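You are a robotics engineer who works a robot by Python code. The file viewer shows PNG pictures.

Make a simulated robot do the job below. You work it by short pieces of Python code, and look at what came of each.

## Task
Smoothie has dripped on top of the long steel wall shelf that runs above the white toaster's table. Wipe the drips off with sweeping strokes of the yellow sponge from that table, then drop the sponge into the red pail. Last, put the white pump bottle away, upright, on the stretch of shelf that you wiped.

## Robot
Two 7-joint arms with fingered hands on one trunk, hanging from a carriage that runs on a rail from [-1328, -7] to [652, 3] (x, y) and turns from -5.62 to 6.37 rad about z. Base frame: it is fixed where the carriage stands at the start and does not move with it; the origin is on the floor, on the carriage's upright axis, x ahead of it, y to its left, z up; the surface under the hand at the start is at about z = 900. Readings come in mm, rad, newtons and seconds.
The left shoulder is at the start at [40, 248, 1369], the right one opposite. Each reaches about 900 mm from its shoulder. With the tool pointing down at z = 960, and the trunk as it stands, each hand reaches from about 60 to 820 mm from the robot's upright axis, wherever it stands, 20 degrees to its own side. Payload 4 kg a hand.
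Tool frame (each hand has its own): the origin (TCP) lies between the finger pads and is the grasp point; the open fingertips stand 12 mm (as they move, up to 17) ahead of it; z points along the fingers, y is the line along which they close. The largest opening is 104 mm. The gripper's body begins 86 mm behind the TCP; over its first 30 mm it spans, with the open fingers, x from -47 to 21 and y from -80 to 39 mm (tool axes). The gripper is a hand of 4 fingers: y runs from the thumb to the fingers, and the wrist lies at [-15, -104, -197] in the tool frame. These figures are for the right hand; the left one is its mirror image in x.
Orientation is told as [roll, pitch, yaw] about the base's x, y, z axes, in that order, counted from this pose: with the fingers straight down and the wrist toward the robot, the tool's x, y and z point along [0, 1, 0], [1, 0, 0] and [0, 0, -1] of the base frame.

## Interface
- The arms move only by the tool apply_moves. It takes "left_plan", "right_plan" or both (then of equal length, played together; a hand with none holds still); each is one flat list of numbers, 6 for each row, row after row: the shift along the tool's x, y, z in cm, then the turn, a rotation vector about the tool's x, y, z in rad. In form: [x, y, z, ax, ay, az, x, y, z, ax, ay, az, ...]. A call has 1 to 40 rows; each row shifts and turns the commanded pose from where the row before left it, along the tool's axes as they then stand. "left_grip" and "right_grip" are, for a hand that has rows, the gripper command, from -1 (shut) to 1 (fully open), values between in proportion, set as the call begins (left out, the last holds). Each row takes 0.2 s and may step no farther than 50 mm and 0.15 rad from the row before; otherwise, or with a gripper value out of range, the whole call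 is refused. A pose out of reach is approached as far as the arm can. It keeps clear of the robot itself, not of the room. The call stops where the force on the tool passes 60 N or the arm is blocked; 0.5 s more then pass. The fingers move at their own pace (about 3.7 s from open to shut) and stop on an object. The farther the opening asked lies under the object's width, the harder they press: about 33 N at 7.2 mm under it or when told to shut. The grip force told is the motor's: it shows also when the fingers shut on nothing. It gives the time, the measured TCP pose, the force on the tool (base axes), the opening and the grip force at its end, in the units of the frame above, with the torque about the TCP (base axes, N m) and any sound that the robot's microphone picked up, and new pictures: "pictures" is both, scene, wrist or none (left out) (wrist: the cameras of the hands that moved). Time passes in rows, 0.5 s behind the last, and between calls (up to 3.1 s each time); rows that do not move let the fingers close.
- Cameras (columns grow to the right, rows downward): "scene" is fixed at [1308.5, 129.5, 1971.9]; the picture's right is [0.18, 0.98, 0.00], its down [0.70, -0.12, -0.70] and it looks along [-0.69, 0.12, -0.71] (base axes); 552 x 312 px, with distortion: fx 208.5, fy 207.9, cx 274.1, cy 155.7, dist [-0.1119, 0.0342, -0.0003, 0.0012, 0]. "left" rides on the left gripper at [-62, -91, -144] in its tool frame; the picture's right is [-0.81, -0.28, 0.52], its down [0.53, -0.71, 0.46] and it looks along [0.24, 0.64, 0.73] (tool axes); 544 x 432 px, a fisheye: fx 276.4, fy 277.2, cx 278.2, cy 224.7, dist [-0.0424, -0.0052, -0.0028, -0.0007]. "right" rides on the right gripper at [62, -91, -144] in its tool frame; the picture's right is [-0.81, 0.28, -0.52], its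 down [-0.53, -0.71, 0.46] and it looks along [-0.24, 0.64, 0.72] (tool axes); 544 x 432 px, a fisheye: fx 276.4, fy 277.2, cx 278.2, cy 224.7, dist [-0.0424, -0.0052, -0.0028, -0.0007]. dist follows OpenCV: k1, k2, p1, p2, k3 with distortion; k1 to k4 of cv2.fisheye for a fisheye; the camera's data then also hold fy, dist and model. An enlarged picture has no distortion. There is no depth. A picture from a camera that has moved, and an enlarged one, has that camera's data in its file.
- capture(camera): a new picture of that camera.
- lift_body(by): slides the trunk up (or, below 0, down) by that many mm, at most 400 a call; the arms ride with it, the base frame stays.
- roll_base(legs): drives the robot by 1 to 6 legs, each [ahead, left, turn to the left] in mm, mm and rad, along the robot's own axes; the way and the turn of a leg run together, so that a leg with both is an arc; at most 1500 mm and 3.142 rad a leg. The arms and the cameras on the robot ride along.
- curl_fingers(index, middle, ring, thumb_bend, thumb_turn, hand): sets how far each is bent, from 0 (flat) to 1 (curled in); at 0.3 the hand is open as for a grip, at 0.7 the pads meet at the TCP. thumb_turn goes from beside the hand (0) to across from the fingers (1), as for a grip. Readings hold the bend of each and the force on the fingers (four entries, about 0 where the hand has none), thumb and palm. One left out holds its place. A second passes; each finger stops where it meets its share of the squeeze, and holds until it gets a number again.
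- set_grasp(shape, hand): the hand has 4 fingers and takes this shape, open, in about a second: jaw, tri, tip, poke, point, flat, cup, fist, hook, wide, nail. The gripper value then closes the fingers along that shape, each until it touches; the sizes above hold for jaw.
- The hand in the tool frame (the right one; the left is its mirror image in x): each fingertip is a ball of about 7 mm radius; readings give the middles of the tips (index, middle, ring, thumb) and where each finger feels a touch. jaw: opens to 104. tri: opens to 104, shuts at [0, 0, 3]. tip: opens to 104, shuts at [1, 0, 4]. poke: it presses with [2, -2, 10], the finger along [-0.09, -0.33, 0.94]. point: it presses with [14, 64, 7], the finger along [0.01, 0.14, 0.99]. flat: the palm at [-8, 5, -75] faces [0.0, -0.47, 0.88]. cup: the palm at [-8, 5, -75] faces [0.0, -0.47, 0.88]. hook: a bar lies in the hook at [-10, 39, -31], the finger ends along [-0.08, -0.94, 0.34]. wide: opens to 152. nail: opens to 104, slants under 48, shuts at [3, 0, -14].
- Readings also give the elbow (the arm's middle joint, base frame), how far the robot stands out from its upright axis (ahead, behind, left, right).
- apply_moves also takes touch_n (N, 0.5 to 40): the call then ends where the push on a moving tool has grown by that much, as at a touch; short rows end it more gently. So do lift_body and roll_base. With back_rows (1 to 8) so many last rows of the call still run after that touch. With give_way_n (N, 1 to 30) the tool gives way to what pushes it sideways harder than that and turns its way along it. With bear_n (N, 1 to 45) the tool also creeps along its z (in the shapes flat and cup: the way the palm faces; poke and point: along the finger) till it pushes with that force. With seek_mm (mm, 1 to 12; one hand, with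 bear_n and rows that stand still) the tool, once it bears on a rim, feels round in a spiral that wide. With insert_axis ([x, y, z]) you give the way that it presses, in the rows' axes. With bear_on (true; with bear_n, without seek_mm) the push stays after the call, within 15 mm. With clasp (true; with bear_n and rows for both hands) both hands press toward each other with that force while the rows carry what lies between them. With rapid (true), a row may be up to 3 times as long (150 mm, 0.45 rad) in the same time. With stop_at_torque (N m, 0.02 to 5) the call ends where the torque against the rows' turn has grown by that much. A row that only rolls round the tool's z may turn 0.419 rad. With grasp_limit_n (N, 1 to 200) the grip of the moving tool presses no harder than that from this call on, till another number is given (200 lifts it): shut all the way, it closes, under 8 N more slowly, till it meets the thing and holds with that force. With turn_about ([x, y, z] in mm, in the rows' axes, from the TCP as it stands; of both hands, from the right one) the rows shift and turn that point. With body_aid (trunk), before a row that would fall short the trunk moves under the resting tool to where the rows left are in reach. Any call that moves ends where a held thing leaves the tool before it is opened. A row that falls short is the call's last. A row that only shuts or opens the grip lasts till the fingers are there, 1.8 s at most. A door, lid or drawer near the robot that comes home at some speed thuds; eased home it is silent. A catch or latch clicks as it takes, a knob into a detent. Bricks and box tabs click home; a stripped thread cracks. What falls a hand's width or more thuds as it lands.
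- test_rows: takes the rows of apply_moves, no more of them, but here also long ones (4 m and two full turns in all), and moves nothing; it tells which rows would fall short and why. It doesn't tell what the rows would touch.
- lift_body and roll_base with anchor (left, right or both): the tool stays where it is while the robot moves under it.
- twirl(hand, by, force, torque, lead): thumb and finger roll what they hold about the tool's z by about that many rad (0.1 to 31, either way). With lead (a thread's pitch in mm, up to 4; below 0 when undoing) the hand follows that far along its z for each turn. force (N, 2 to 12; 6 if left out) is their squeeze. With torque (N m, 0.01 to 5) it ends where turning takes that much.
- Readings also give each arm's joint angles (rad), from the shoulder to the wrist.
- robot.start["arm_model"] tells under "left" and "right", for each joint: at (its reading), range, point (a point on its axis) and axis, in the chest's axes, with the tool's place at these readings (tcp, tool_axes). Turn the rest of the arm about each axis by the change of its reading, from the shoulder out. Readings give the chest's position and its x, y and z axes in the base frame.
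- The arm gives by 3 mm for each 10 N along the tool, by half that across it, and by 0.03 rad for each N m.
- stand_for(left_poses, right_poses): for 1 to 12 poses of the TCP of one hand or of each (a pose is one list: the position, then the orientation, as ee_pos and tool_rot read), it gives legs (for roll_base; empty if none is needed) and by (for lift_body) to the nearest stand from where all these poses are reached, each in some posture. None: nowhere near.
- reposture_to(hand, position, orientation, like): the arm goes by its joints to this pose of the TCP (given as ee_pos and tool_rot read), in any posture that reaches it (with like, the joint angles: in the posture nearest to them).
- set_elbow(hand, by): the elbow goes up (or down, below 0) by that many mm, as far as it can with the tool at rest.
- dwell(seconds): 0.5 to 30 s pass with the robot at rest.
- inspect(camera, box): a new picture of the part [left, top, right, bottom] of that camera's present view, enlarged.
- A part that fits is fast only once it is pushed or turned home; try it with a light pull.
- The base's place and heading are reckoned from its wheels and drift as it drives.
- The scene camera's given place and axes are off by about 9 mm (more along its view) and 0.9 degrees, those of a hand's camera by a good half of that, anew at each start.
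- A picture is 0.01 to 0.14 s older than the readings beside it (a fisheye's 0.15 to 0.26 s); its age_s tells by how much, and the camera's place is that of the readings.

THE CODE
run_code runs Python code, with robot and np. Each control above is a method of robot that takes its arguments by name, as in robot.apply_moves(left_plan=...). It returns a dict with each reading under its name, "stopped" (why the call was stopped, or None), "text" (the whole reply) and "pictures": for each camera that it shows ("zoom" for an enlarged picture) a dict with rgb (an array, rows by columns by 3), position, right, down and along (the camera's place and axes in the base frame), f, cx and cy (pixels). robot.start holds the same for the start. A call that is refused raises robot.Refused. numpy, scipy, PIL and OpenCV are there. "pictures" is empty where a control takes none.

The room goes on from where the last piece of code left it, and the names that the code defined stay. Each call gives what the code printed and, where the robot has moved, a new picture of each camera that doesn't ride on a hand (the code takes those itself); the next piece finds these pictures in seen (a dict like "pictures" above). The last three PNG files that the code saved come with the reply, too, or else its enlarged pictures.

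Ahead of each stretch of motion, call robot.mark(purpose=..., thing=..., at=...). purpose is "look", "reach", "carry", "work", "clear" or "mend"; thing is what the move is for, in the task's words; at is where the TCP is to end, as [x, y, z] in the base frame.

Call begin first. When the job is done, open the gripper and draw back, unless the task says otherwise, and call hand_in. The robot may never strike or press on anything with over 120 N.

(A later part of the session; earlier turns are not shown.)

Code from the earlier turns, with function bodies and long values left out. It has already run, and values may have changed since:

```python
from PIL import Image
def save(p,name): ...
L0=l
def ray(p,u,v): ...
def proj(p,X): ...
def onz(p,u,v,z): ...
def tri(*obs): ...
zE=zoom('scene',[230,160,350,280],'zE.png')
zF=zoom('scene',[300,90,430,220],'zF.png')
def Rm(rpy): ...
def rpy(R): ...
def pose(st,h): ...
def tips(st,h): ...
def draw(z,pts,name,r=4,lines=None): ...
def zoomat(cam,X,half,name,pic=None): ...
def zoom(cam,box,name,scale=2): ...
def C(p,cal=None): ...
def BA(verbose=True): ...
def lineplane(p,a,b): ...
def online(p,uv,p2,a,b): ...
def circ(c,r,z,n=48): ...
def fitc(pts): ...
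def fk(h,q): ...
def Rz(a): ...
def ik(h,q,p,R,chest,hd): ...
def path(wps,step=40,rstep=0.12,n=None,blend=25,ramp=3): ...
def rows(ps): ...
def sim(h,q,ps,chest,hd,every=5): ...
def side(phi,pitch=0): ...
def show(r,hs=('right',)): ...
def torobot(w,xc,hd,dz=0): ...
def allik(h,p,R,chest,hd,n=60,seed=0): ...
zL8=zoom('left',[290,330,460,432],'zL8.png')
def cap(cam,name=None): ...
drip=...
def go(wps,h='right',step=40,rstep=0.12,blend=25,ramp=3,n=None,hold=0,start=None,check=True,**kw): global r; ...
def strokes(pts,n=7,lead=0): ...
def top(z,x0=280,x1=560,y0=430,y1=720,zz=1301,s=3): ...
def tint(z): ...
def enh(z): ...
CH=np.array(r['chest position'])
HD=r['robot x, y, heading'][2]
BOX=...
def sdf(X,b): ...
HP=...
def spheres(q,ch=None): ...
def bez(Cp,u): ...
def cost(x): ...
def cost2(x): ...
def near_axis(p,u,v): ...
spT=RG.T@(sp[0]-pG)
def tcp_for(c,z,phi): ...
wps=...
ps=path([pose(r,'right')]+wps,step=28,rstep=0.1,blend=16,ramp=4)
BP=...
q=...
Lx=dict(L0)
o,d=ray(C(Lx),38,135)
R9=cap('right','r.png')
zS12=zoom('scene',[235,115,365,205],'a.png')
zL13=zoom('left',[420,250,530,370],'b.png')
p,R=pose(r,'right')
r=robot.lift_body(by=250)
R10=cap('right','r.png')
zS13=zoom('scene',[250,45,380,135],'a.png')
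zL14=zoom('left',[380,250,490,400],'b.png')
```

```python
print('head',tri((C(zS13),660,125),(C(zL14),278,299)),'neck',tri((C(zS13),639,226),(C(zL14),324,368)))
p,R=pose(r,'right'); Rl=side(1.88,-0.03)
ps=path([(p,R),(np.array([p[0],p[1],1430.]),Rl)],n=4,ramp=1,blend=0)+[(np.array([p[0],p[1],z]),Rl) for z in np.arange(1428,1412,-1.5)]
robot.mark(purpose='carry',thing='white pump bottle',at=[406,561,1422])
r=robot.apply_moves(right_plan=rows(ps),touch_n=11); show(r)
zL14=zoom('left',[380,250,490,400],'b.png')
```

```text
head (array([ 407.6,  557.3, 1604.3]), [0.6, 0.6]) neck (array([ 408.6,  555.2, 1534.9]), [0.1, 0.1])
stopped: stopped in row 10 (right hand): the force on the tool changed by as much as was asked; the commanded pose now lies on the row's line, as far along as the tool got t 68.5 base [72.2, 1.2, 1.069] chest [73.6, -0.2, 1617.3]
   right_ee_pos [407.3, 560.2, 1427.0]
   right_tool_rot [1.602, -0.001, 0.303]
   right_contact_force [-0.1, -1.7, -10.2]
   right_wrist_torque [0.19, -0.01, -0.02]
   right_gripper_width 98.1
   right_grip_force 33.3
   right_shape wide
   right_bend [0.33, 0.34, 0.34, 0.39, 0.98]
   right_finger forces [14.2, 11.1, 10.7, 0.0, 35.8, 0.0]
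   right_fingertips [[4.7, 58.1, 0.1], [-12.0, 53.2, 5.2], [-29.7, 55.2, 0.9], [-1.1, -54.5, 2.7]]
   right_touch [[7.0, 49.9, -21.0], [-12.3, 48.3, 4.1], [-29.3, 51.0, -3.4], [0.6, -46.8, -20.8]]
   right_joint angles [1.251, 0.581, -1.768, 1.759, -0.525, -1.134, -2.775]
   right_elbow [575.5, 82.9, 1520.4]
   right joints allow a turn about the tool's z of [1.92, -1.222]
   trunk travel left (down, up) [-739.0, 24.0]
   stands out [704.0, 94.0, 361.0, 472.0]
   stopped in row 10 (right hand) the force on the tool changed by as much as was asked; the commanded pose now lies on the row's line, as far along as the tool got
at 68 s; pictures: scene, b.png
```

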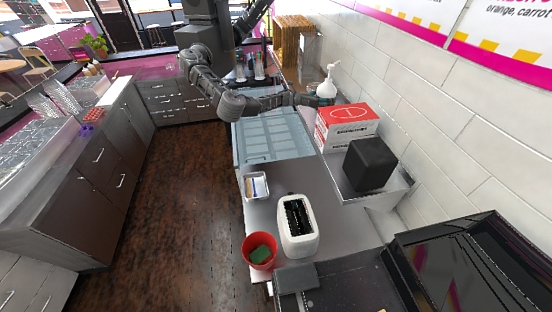

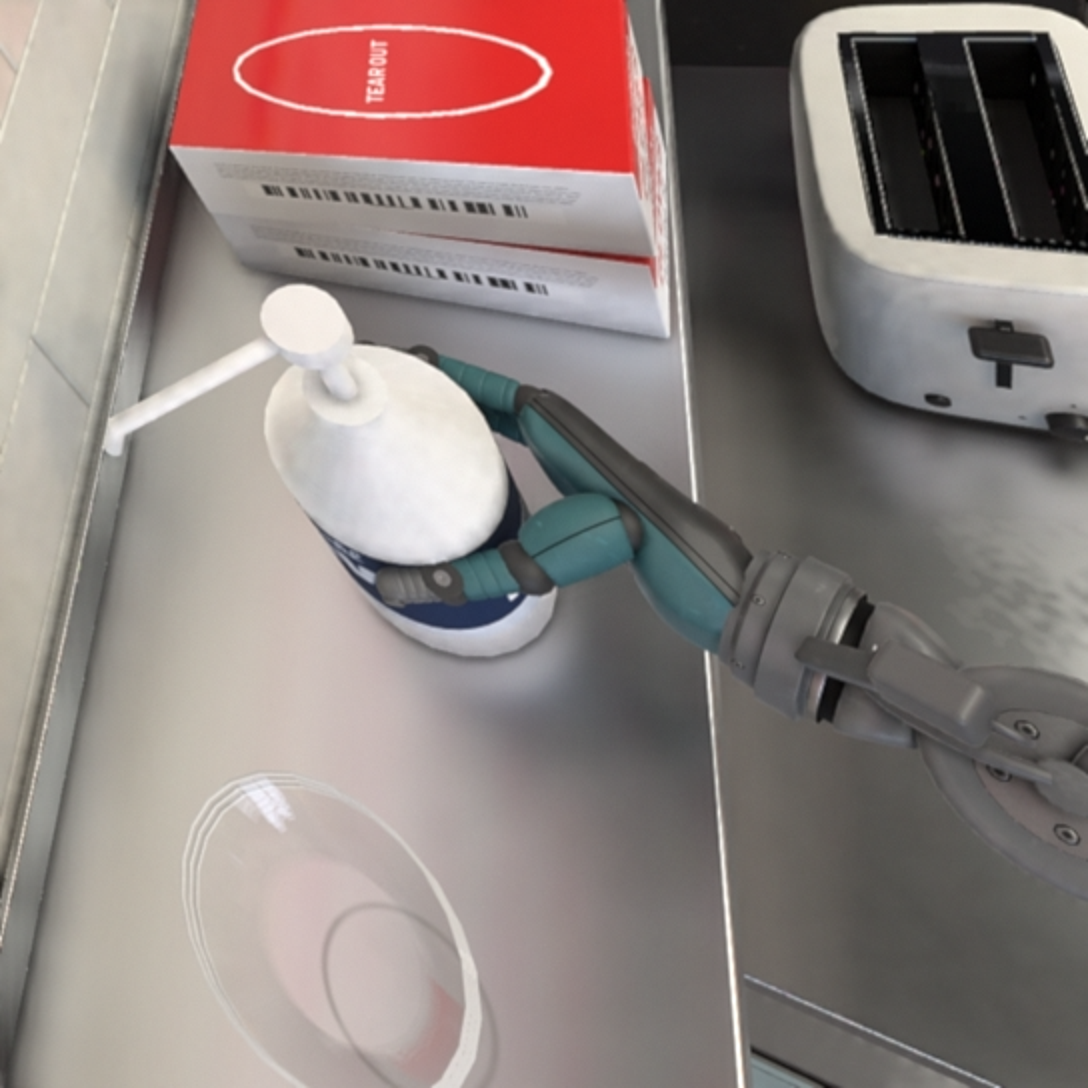

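```python
robot.mark(purpose='clear',thing='white pump bottle',at=[440,380,1450])
r=robot.apply_moves(right_plan=[-0.2,0,0,0,0,0]+[0.]*6)
print(r['right_contact_force'])
r=robot.apply_moves(right_plan=[0.]*6*2,right_grip=0.9); show(r)
if r['right_gripper_width']>130 and max(r['right_finger forces'])<1:
    p,R=pose(r,'right')
    go([(p+R@np.array([3,0,-70.]),R),([440,380,1450],R)],step=28,blend=18)
zS14=zoom('scene',[250,45,380,135],'a.png')
zL15=zoom('left',[380,250,490,400],'b.png')
R11=cap('right','r.png'); R11['scale']=2
```

```text
[0.8, -1.9, -6.3]
stopped: None t 72.4 base [72.2, 1.2, 1.069] chest [73.7, 1.3, 1616.6]
   right_ee_pos [407.0, 560.4, 1426.9]
   right_tool_rot [1.597, 0.0, 0.303]
   right_contact_force [-0.4, 0.0, 0.2]
   right_mean force [-0.07, -0.57, -1.57]
   right_wrist_torque [0.0, 0.03, 0.0]
   right_gripper_width 143.9
   right_grip_force 0.1
   right_shape wide
   right_bend [0.17, 0.18, 0.16, 0.0, 1.0]
   right_finger forces [0.1, 0.0, 0.0, 0.0, 0.1, 0.1]
   right_fingertips [[5.8, 78.8, -11.3], [-11.1, 78.8, -10.2], [-27.2, 79.3, -12.6], [0.1, -79.4, -10.6]]
   right_joint angles [1.25, 0.581, -1.768, 1.768, -0.52, -1.138, -2.782]
   right_elbow [575.9, 80.9, 1519.7]
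   right joints allow a turn about the tool's z of [1.92, -1.222]
   trunk travel left (down, up) [-739.0, 24.0]
   stands out [710.0, 94.0, 361.0, 472.0]
stopped: None t 74.6 base [72.2, 1.2, 1.069] chest [73.7, 1.3, 1616.6]
   right_ee_pos [441.6, 380.5, 1445.3]
   right_tool_rot [1.607, 0.004, 0.302]
   right_contact_force [0.5, -0.6, 0.2]
   right_wrist_torque [-0.03, 0.01, -0.02]
   right_gripper_width 143.9
   right_grip_force 0.1
   right_shape wide
   right_bend [0.17, 0.18, 0.16, 0.0, 1.0]
   right_finger forces [0.0, 0.0, 0.1, 0.1, 0.0, 0.0]
   right_fingertips [[5.8, 78.8, -11.3], [-11.1, 78.8, -10.2], [-28.5, 78.6, -13.9], [0.1, -79.4, -10.6]]
   right_joint angles [1.196, 1.103, -1.852, 2.332, -0.717, -1.213, -2.78]
   right_elbow [629.6, -79.0, 1547.0]
   right joints allow a turn about the tool's z of [1.745, -0.698]
   trunk travel left (down, up) [-739.0, 24.0]
   stands out [603.0, 94.0, 361.0, 594.0]
at 75 s; pictures: scene, a.png, b.png, r.png
```

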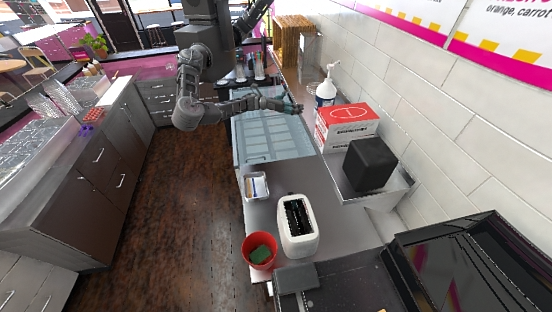

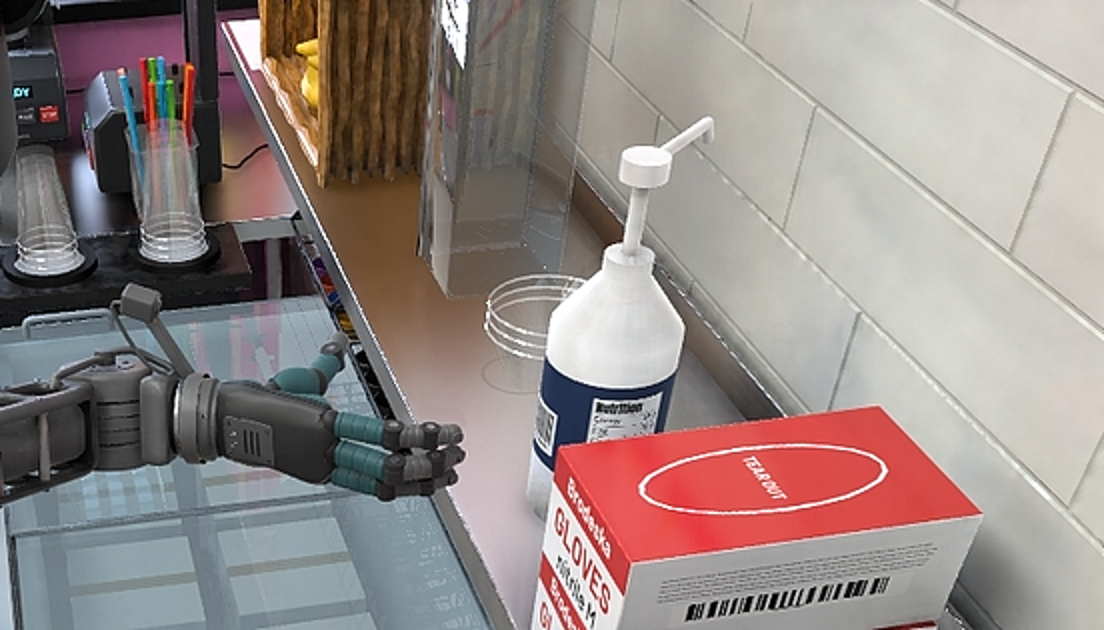

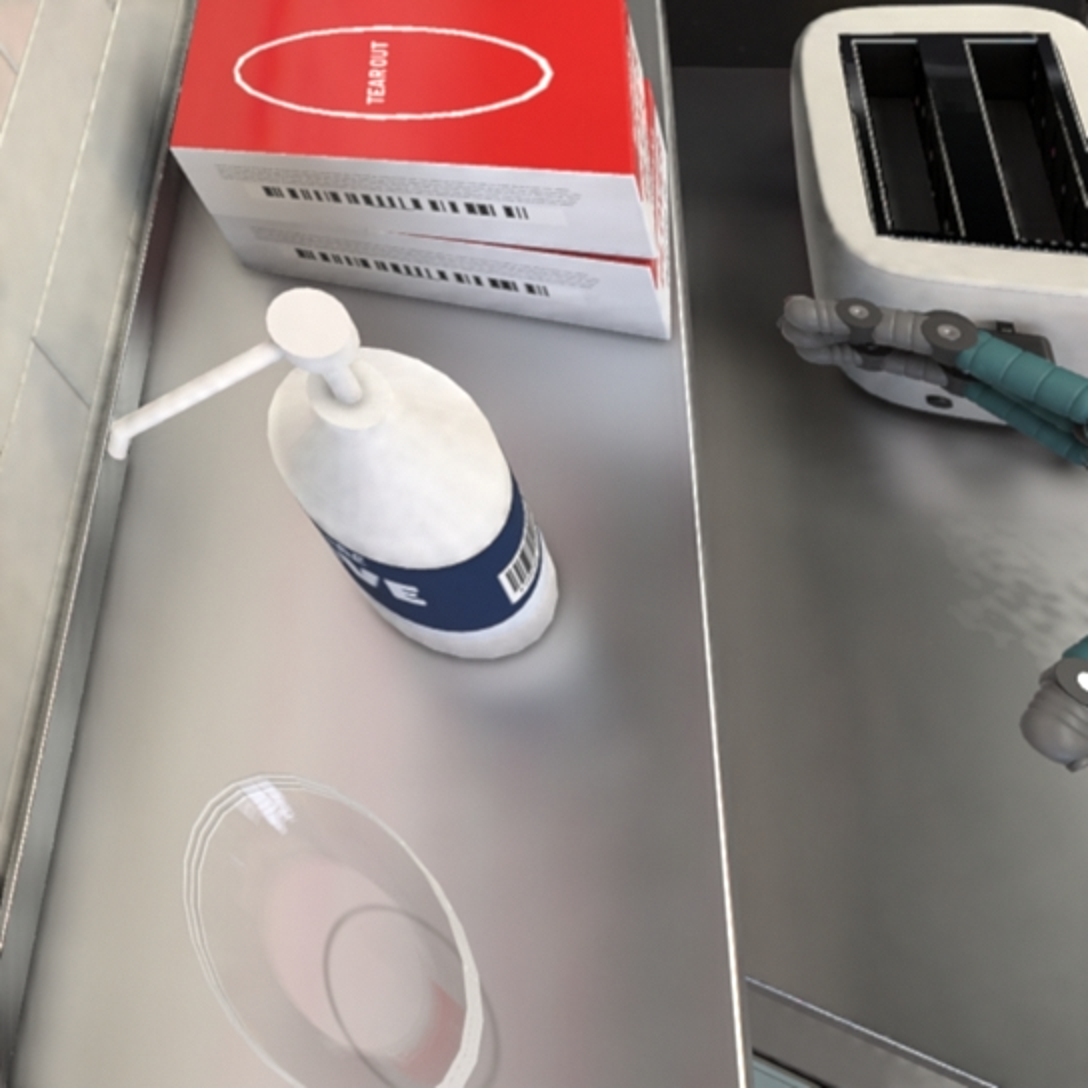

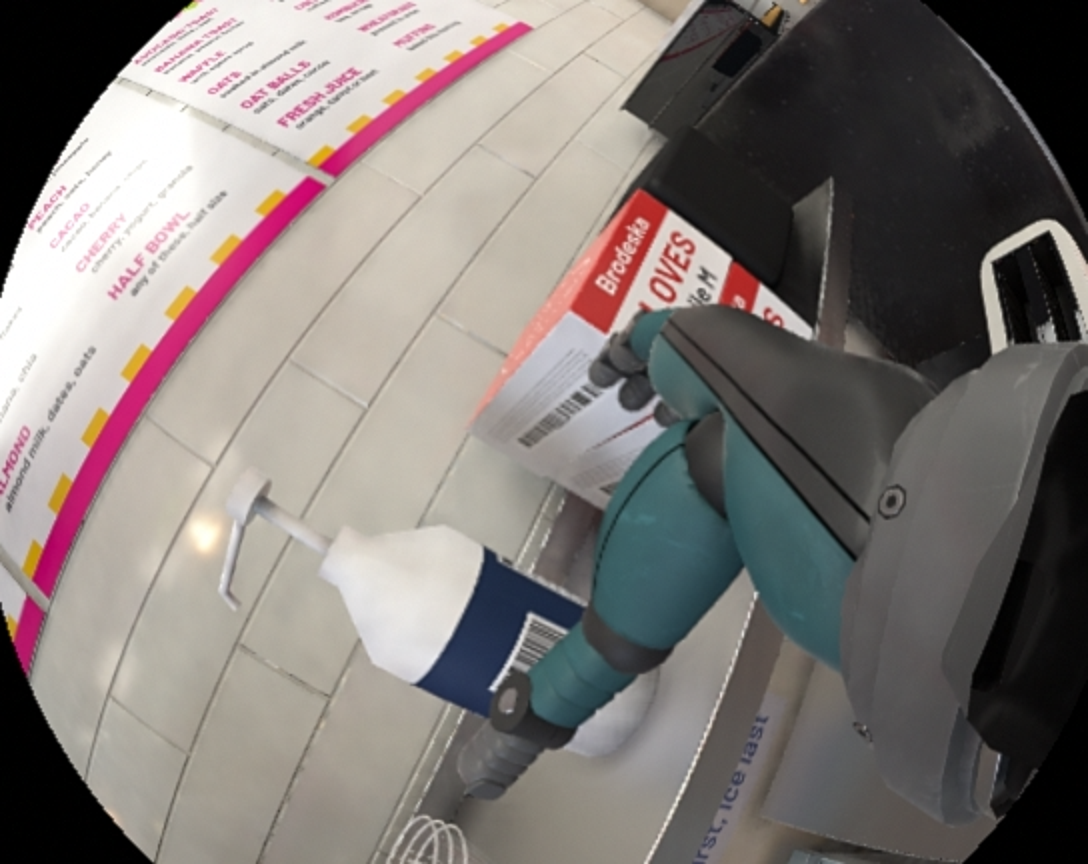

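```python
print('head',tri((C(zS14),647,155),(C(zL15),310,322)),'neck',tri((C(zS14),630,254),(C(zL15),351,391)),'drip centre',drip.mean(0))
zE2=zoom('scene',[230,160,350,280],'a.png'); zF2=zoom('scene',[300,90,430,220],'a.png')
Image.fromarray(np.vstack([np.hstack([zE['rgb'],zE2['rgb']]),np.hstack([zF['rgb'],zF2['rgb']])])).save('a.png')
z=zoom('scene',[255,38,300,66],'b.png')
```

```text
head (array([ 408.9,  550.7, 1585.1]), [1.0, 1.0]) neck (array([ 409.4,  550.6, 1514.6]), [1.2, 1.2]) drip centre [ 410.554  545.915 1305.   ]
at 75 s; pictures: a.png, b.png
```

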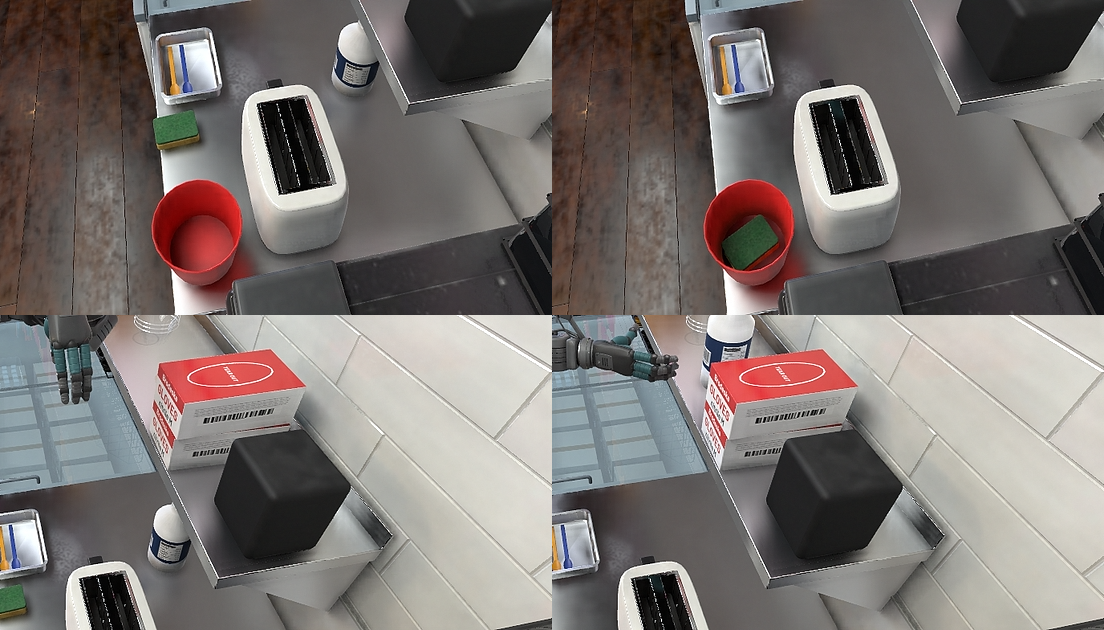

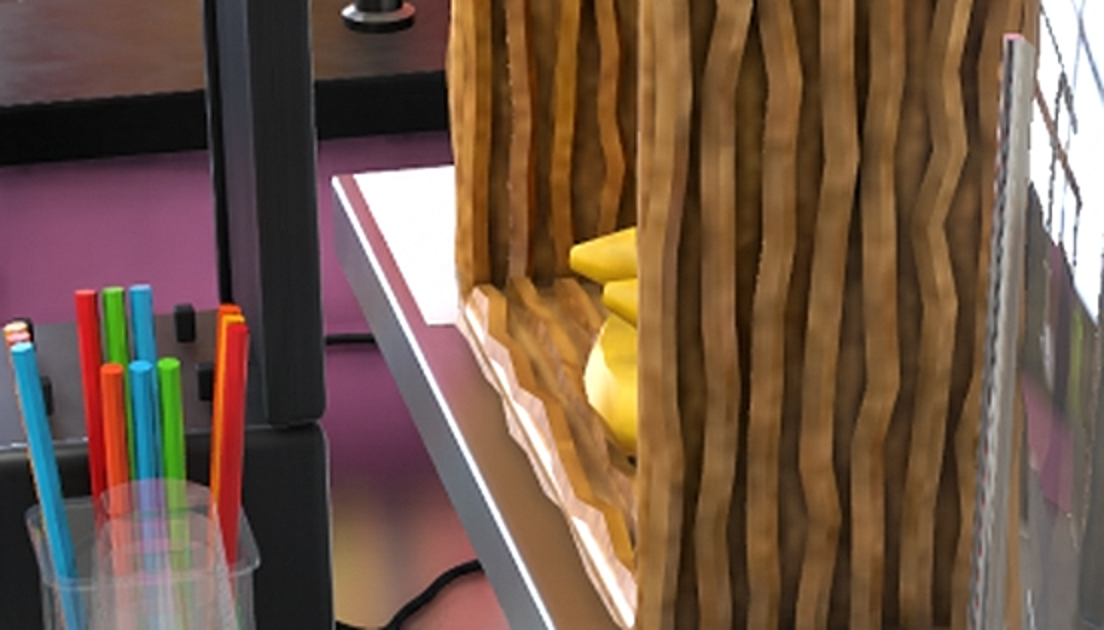

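Request:
hand_in()

```text
Handed in.
```

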